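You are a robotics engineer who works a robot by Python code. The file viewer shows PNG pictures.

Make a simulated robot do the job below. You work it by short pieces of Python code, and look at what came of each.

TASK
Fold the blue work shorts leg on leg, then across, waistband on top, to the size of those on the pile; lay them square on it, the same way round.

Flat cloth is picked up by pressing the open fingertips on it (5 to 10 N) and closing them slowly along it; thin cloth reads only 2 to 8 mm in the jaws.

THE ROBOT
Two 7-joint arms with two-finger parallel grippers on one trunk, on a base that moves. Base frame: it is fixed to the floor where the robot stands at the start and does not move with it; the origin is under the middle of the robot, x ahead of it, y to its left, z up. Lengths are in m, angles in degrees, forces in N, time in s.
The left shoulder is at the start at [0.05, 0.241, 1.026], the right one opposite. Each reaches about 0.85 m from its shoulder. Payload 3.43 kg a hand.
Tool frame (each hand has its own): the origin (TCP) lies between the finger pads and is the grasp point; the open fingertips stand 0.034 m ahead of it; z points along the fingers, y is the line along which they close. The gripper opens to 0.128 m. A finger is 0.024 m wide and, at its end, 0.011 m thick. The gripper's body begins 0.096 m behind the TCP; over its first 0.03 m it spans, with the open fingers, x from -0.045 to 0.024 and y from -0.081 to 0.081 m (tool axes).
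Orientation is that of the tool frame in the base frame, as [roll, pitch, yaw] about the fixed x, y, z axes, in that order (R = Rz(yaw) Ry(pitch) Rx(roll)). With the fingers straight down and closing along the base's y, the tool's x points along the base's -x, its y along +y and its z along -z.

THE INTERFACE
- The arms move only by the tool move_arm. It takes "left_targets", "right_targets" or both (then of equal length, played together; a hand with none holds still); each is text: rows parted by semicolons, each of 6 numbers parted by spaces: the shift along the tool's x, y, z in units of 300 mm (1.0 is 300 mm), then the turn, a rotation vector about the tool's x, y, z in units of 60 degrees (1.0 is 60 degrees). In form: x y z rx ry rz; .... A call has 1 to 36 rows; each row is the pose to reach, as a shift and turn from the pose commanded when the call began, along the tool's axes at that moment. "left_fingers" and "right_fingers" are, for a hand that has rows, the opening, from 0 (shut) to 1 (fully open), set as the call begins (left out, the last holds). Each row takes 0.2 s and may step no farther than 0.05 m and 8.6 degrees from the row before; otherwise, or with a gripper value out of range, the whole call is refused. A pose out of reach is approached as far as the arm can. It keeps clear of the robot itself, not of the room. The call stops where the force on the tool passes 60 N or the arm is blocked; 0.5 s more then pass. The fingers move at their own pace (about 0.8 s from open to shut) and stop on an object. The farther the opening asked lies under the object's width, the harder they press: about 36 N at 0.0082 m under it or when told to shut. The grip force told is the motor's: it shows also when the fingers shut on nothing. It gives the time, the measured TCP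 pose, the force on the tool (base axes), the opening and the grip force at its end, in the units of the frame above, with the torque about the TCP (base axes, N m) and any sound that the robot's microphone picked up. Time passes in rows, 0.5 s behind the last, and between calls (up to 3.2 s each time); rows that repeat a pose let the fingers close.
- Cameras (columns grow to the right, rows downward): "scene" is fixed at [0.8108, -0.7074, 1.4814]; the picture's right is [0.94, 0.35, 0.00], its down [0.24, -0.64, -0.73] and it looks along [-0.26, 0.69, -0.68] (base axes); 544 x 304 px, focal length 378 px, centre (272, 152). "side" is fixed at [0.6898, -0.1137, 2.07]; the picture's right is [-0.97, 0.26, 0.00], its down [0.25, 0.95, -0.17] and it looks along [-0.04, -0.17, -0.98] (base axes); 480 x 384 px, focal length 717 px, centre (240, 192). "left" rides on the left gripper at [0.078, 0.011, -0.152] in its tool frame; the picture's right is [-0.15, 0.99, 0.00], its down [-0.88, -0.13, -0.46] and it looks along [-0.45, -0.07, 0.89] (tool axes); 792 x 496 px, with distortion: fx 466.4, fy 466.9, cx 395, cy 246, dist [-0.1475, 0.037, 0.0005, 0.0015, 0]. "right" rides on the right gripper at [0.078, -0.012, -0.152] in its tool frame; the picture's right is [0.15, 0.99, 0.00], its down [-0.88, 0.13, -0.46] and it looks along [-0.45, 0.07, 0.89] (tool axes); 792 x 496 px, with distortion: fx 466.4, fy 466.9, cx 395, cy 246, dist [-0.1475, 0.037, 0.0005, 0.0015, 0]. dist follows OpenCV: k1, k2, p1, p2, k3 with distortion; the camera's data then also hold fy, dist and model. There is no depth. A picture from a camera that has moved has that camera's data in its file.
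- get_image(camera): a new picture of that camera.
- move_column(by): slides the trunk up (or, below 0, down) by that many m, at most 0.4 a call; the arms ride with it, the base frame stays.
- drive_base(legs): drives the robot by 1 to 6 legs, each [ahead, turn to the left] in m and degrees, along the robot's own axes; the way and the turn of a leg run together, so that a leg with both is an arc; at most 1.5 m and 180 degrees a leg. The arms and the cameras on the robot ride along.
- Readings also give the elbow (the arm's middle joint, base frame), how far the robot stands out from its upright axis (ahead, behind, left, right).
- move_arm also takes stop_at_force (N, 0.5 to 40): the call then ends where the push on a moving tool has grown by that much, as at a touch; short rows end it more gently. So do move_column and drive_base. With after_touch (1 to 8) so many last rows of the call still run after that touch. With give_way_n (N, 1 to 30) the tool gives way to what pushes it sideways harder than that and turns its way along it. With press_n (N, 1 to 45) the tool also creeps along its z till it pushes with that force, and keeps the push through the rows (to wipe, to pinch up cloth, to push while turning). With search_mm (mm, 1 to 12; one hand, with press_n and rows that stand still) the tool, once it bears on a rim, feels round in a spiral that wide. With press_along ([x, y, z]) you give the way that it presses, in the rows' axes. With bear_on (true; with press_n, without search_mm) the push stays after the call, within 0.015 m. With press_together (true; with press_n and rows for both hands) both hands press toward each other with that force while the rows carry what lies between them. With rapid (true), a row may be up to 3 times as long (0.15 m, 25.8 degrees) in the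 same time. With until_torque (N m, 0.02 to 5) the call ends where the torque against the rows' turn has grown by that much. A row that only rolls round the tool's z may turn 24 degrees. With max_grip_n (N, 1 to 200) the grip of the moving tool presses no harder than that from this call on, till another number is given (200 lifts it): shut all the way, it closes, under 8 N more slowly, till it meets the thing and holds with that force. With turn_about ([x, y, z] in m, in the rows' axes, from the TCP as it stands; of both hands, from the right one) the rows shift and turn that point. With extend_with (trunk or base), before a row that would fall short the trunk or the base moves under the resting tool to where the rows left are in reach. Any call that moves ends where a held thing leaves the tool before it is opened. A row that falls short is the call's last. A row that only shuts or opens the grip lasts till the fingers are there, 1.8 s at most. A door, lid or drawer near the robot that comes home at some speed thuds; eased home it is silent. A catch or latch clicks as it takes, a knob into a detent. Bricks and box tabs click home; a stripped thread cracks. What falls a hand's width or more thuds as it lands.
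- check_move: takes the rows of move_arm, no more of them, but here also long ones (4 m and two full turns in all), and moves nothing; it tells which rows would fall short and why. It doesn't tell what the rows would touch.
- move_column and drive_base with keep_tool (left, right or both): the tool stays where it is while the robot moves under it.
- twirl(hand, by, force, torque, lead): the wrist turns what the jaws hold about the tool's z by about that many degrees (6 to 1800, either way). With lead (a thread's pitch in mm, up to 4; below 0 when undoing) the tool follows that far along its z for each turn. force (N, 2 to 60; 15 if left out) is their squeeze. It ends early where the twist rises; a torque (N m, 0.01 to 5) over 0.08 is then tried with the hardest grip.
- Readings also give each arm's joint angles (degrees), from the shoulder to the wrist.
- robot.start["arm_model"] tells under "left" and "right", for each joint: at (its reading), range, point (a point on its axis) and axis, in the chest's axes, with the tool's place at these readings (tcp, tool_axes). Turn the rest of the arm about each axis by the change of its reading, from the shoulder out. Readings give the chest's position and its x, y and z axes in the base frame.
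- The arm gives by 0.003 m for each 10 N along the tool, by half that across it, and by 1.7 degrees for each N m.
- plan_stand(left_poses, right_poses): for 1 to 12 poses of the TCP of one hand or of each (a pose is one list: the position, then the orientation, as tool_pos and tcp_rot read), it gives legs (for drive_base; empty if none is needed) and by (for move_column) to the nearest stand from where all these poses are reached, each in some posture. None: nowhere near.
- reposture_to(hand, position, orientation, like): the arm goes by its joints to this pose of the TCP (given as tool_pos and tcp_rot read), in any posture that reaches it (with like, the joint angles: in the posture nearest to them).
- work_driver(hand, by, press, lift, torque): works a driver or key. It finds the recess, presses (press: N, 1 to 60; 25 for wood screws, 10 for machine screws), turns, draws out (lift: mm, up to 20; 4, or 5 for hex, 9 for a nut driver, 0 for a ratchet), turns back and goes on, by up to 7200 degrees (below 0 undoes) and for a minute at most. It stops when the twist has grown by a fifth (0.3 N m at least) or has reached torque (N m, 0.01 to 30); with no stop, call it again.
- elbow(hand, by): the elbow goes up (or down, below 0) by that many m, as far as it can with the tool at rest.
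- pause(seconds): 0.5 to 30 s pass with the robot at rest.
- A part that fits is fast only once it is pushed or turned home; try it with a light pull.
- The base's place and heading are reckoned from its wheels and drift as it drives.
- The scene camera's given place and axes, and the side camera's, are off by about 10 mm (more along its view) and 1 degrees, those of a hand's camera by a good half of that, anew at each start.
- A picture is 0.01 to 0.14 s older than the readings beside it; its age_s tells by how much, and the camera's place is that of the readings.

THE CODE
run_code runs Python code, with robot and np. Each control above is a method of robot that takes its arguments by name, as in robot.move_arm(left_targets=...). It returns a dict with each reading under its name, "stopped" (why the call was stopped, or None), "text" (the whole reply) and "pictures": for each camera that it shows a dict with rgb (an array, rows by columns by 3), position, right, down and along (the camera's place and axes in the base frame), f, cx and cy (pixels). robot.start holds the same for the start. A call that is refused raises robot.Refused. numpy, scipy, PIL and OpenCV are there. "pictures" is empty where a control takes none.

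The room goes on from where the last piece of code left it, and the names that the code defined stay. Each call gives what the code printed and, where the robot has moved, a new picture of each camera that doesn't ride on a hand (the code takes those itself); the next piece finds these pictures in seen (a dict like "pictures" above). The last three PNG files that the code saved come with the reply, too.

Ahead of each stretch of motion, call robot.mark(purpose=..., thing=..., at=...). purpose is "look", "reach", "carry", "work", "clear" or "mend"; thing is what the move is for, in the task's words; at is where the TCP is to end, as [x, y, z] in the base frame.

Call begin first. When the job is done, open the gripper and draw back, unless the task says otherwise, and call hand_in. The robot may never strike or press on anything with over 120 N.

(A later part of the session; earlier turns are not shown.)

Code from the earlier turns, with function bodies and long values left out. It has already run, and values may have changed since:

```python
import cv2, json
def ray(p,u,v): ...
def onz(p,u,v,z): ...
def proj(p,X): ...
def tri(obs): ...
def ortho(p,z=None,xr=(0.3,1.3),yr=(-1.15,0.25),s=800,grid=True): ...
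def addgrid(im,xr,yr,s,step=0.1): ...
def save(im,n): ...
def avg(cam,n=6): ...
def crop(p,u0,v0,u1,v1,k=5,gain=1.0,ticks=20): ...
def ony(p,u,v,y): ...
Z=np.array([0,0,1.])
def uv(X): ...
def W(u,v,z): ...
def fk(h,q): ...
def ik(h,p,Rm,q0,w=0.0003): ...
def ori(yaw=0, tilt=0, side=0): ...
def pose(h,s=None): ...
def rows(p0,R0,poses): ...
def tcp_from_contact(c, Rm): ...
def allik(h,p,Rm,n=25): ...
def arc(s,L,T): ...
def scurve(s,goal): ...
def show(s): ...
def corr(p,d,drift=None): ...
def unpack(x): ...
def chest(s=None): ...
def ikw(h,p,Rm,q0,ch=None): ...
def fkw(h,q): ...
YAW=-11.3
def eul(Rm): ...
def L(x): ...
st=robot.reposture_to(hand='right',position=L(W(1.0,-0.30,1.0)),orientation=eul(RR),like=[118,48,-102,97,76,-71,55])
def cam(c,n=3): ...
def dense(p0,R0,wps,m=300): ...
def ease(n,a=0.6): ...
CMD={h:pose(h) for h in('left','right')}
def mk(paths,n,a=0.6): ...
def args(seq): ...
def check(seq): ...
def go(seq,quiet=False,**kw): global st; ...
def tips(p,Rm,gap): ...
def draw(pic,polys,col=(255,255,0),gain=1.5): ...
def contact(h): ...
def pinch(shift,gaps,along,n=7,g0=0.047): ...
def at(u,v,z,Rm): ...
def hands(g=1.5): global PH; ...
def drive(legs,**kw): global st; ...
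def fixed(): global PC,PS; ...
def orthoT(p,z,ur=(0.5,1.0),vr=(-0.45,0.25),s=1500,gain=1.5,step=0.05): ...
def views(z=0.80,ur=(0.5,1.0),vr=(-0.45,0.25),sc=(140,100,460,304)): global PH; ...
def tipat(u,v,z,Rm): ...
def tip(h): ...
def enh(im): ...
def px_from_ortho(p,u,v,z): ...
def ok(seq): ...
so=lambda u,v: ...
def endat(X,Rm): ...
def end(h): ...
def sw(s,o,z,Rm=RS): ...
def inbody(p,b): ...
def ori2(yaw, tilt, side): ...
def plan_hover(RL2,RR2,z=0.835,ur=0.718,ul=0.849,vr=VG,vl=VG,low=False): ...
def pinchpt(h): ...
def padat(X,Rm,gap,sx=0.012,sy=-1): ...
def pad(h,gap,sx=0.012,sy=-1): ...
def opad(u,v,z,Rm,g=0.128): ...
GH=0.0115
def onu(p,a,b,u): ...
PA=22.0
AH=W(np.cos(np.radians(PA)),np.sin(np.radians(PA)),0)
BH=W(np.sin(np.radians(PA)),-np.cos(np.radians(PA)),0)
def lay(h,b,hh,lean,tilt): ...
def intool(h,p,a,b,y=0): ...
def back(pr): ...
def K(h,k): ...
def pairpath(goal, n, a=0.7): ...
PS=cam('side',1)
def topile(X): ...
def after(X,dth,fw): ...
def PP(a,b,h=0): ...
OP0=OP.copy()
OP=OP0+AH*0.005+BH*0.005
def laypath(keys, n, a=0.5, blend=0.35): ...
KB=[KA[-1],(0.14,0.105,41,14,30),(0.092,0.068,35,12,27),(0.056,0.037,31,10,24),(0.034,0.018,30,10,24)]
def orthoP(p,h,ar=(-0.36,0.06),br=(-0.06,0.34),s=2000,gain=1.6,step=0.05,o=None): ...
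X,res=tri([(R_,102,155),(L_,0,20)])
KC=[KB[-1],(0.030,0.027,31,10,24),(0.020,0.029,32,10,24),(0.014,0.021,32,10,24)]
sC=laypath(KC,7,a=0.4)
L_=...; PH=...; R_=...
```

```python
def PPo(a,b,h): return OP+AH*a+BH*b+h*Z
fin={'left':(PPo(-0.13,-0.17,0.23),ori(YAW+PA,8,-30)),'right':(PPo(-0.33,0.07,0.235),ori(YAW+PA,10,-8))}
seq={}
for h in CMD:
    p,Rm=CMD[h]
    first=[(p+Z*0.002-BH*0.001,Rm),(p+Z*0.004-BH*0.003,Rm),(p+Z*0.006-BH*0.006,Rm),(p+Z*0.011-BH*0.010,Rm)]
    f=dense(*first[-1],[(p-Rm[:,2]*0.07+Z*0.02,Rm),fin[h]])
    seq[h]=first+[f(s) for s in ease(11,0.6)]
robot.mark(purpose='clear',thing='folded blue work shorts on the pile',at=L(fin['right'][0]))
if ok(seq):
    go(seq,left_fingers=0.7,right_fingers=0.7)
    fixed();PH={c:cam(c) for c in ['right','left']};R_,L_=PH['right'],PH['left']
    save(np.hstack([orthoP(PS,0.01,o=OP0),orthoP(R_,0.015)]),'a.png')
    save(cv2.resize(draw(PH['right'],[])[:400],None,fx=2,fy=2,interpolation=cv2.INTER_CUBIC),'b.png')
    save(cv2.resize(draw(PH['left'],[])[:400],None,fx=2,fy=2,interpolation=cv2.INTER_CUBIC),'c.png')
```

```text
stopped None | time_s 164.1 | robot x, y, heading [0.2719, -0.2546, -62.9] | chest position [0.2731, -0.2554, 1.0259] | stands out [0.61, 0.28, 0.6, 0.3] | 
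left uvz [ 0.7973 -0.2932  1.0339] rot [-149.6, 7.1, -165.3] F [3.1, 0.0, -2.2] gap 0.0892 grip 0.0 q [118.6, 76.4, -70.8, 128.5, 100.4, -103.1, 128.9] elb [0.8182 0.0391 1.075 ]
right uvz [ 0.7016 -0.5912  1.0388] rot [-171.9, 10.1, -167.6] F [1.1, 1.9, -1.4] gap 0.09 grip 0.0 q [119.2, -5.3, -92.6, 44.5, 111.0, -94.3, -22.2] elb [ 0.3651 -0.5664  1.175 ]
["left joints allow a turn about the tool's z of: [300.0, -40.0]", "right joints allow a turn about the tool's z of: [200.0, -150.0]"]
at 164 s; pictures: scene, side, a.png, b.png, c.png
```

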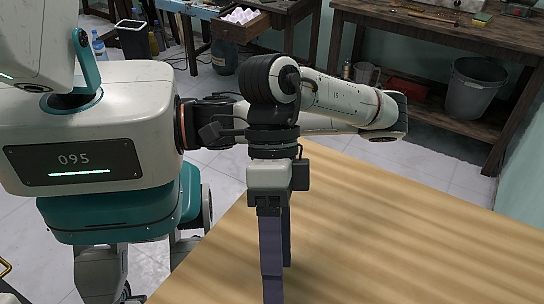

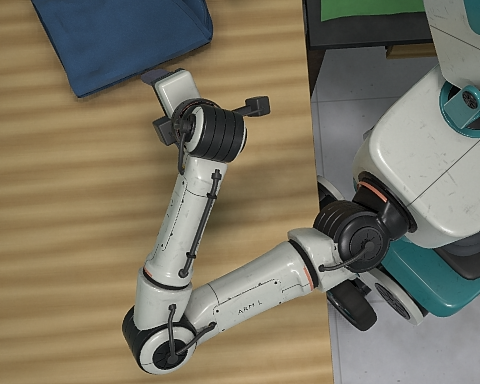

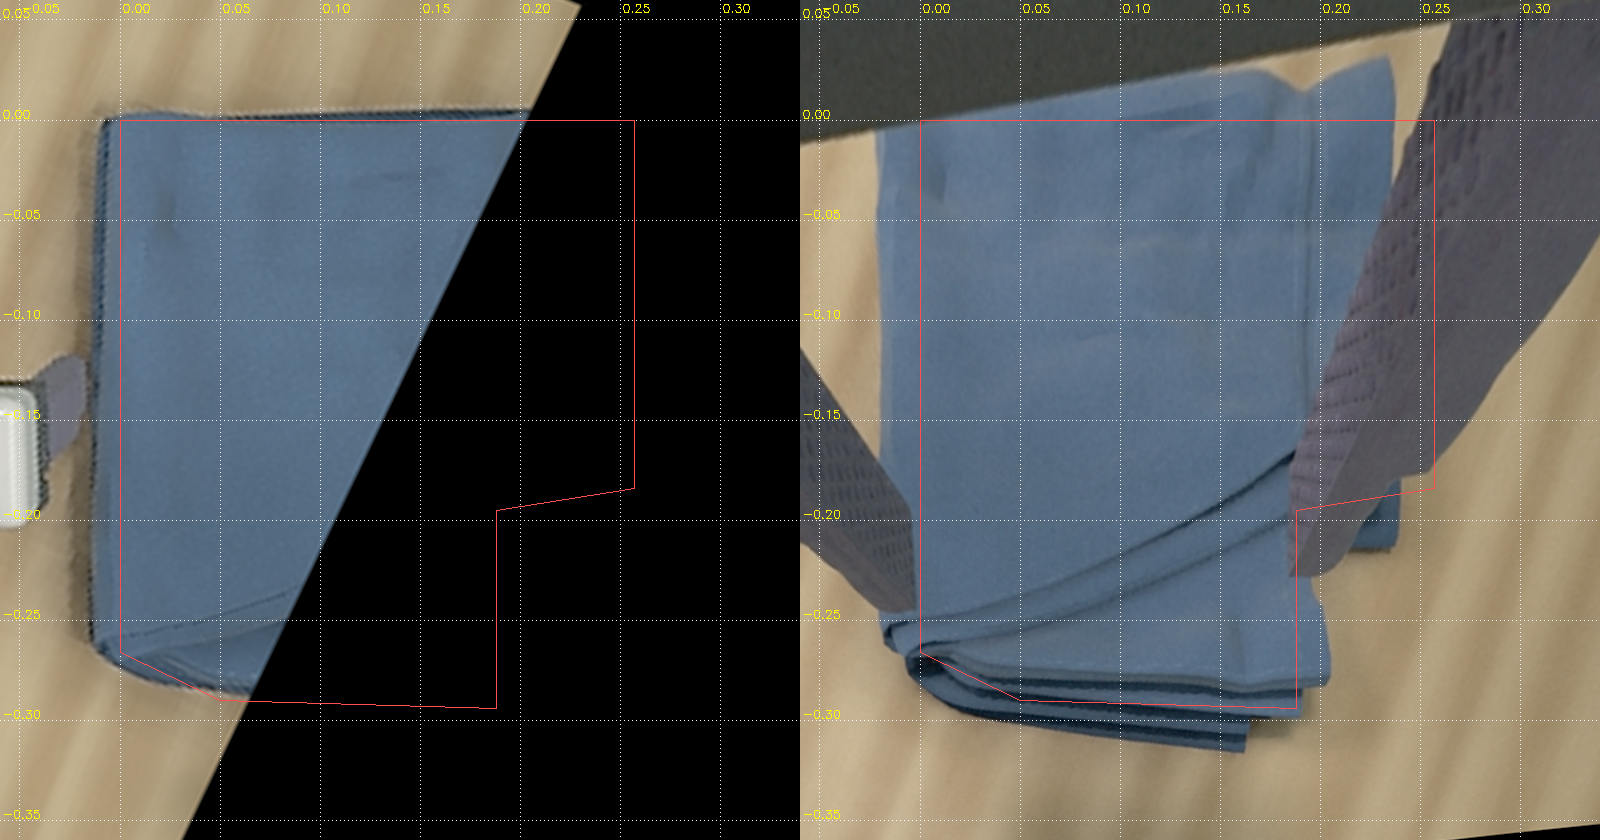

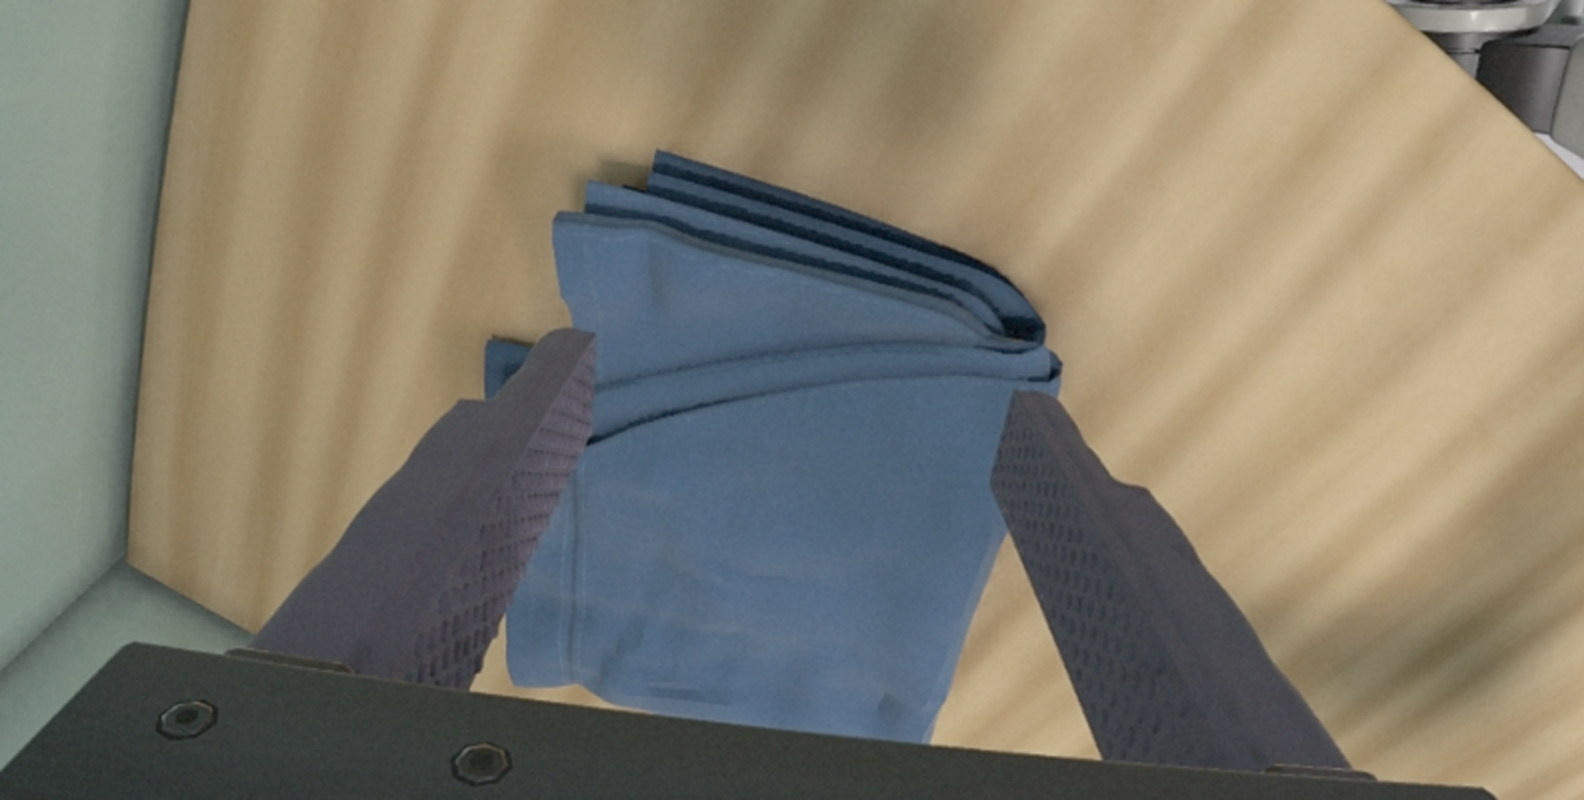

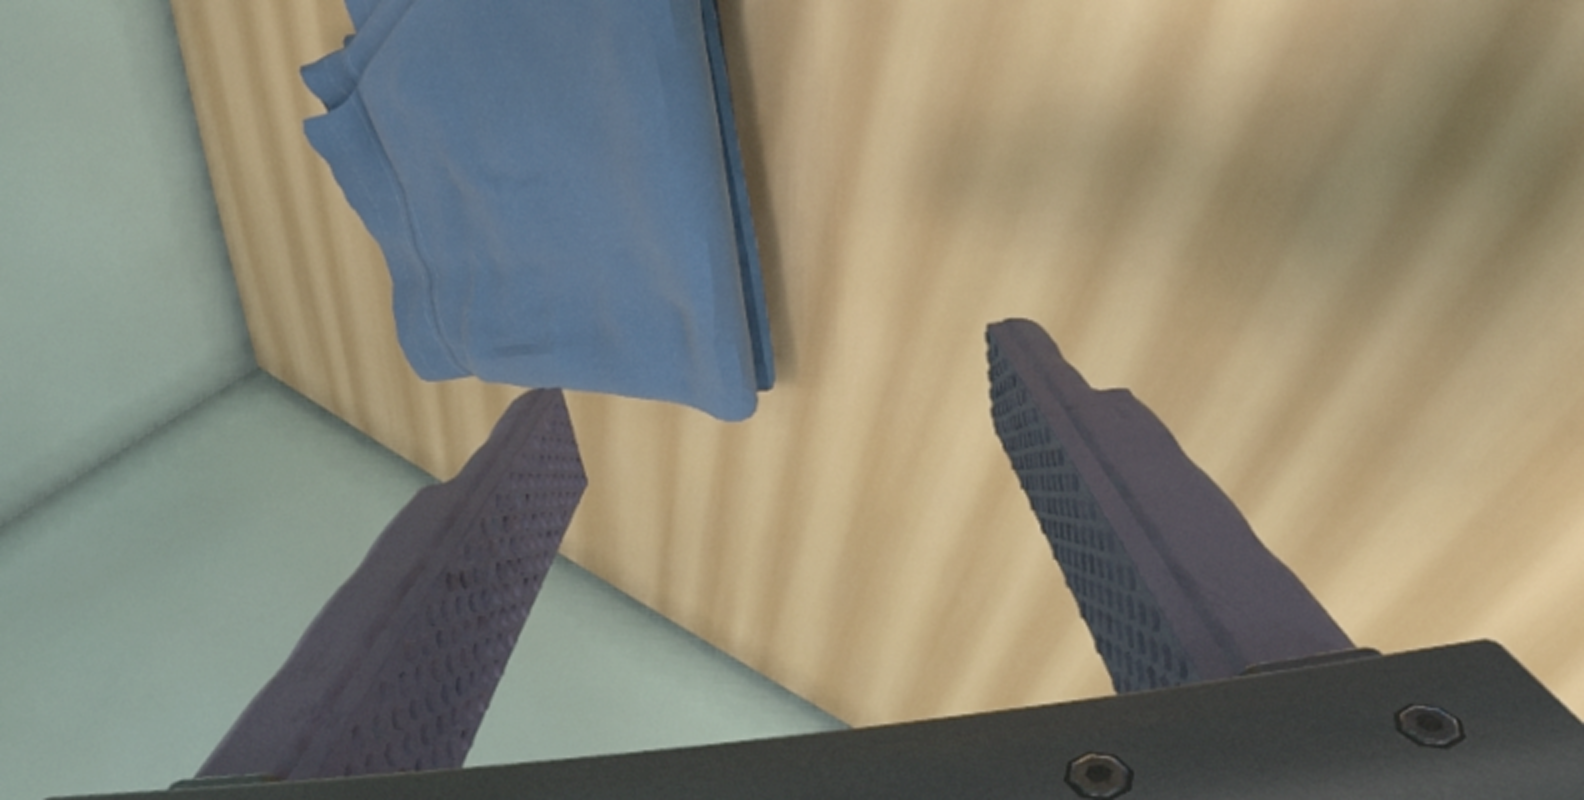

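```python
save(crop(R_,220,55,560,385,4,1.9),'a.png')
save(crop(L_,130,0,420,230,5,1.9),'b.png')
save(np.hstack([orthoP(L_,0.025),orthoP(R_,0.025)]),'c.png')
for nm,obs in [('wb far corner',[(R_,257,342),(L_,213,190)]),('seam far',[(R_,288,342),(L_,236,188)]),('fold far corner',[(L_,372,208),(PS,77,97)]),('near seam top leg',[(R_,294,222),(L_,176,46)])]:
    X,res=tri(obs);print(nm,topile(X),res)
print('wb near corners L',topile(onz(L_,152,61,0.804+0.04)),topile(onz(L_,151,34,0.804+0.03)))
print('pile wb near corner R',topile(onz(R_,244,170,0.804-0.012)),'pile hem',topile(onz(R_,328,76,0.804-0.015)),'my hems',topile(onz(R_,294,91,0.804+0.003)),topile(onz(R_,277,107,0.804+0.012)))
print('fold near R',topile(onz(R_,530,190,0.804+0.015)),'pile far fold L',topile(onz(L_,386,194,0.804-0.012)))
s2=robot.pause(seconds=0.5) if False else None
print(st['left_finger_gap'],st['right_finger_gap'])
```

```text
wb far corner [0.0006 0.222  0.0378] [array([ 0.2, -0.3]), array([-0.2,  0.3])]
seam far [-0.002   0.1869  0.0292] [array([-0.1,  0. ]), array([ 0., -0.])]
fold far corner [-0.0075 -0.0181  0.0363] [array([3.9, 1.6]), array([ 0.1, -2.3])]
near seam top leg [-0.1779  0.1809  0.0392] [array([-3.3,  4.8]), array([ 2.5, -4.7])]
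wb near corners L [-0.1615  0.2384  0.04  ] [-0.188   0.2373  0.03  ]
pile wb near corner R [-0.1957  0.2497 -0.012 ] pile hem [-0.3049  0.1699 -0.015 ] my hems [-0.2928  0.1938  0.003 ] [-0.2794  0.2053  0.012 ]
fold near R [-0.2537 -0.0199  0.015 ] pile far fold L [ 0.0053  0.0012 -0.012 ]
0.0892 0.09
at 164 s; pictures: a.png, b.png, c.png
```

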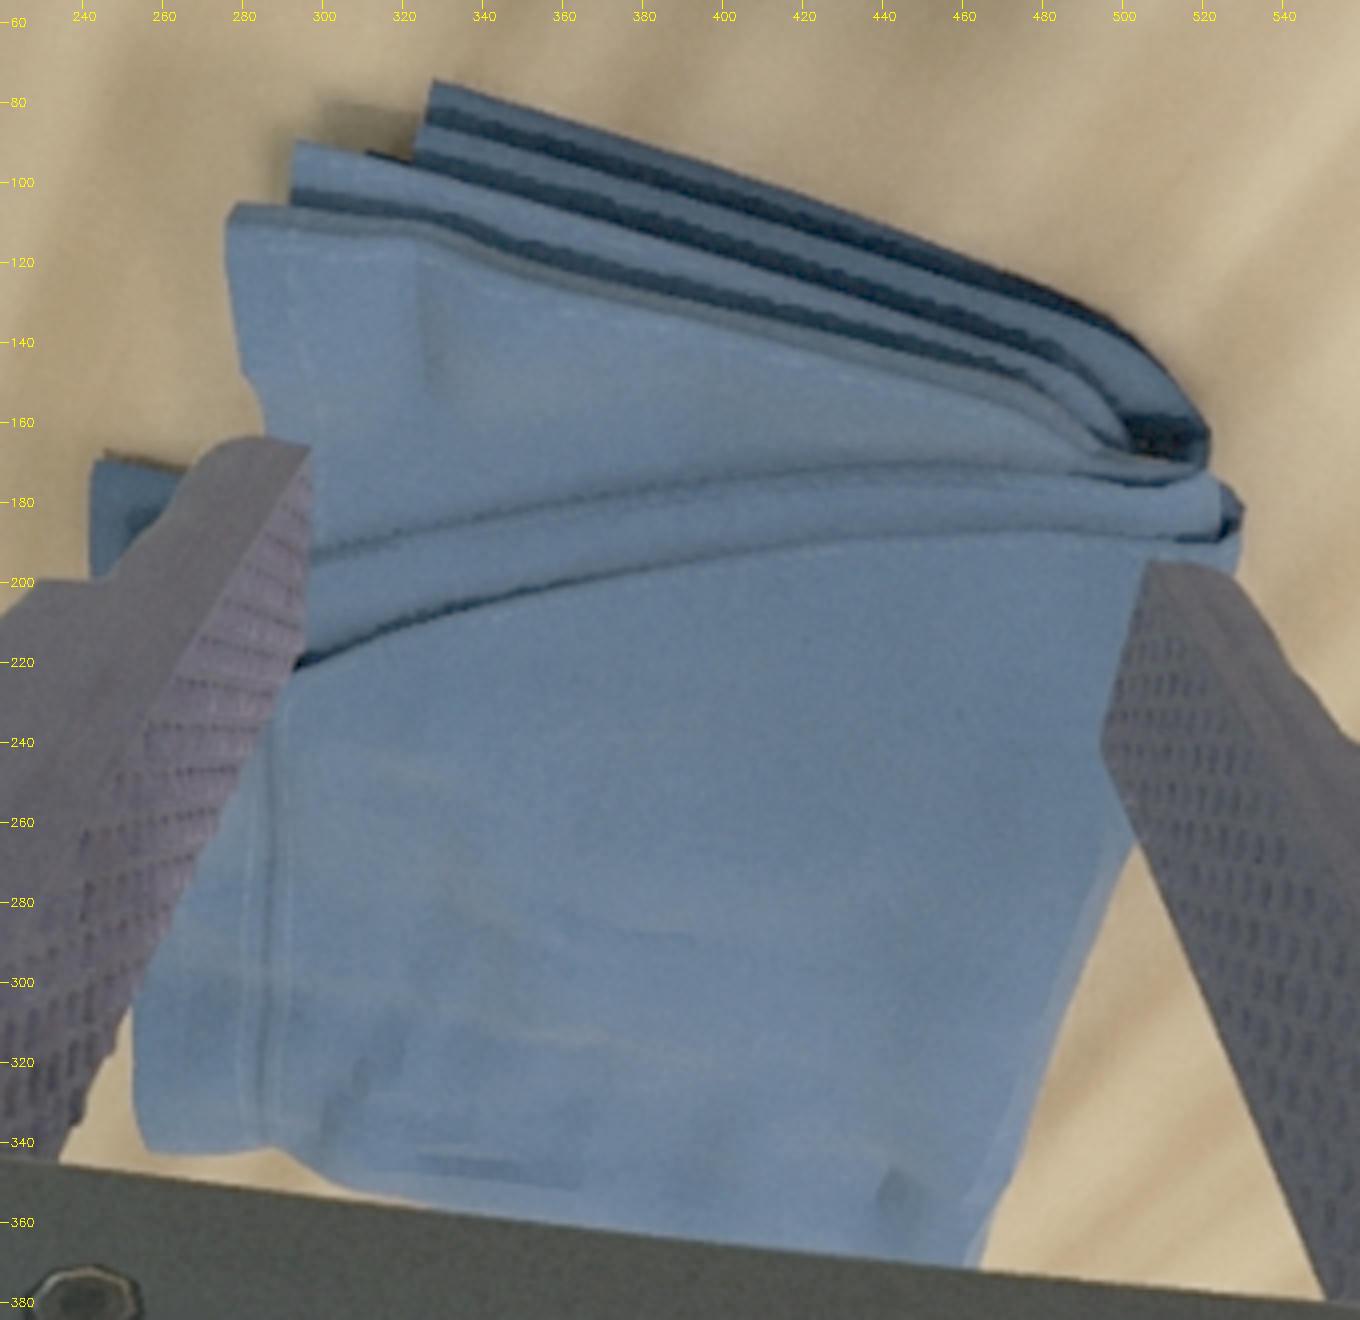

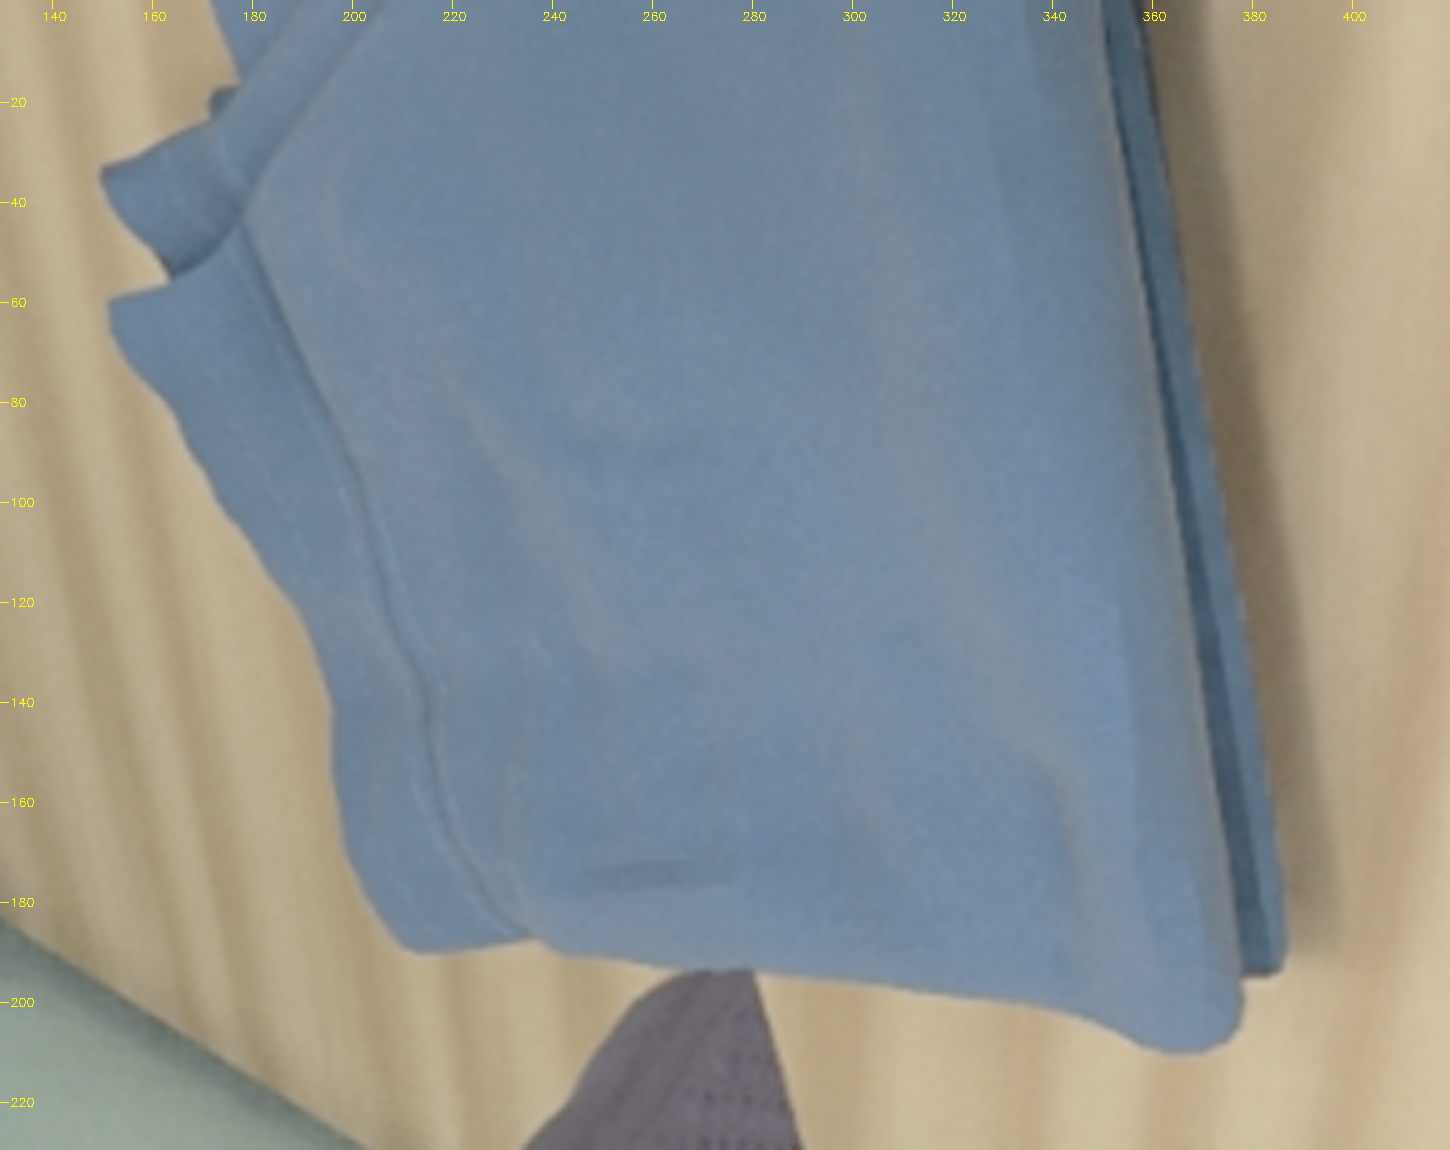

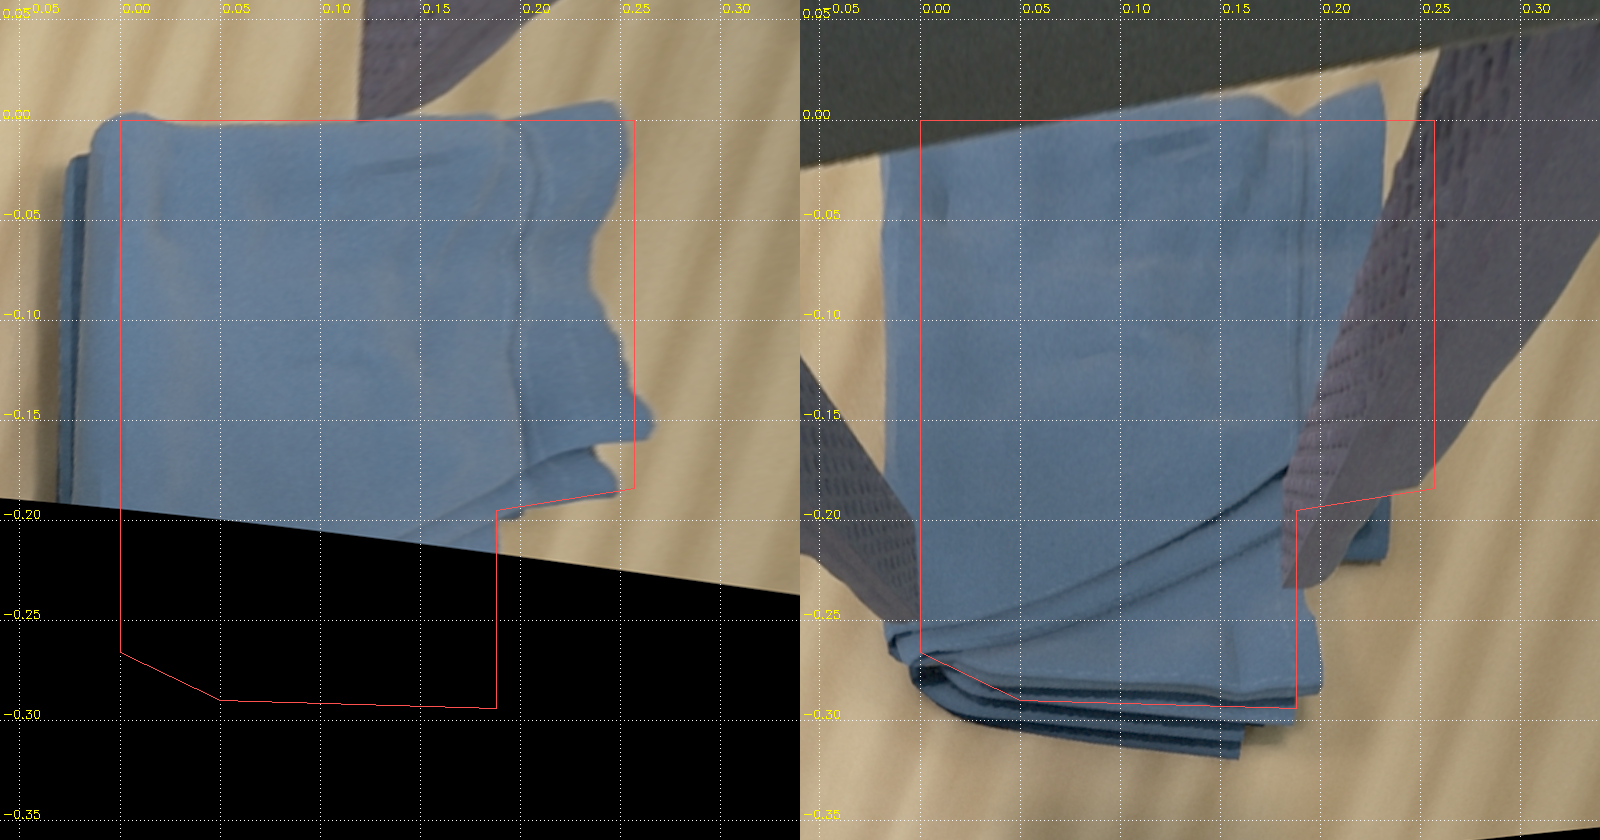

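Request:
hand_in()

```text
Handed in.
```

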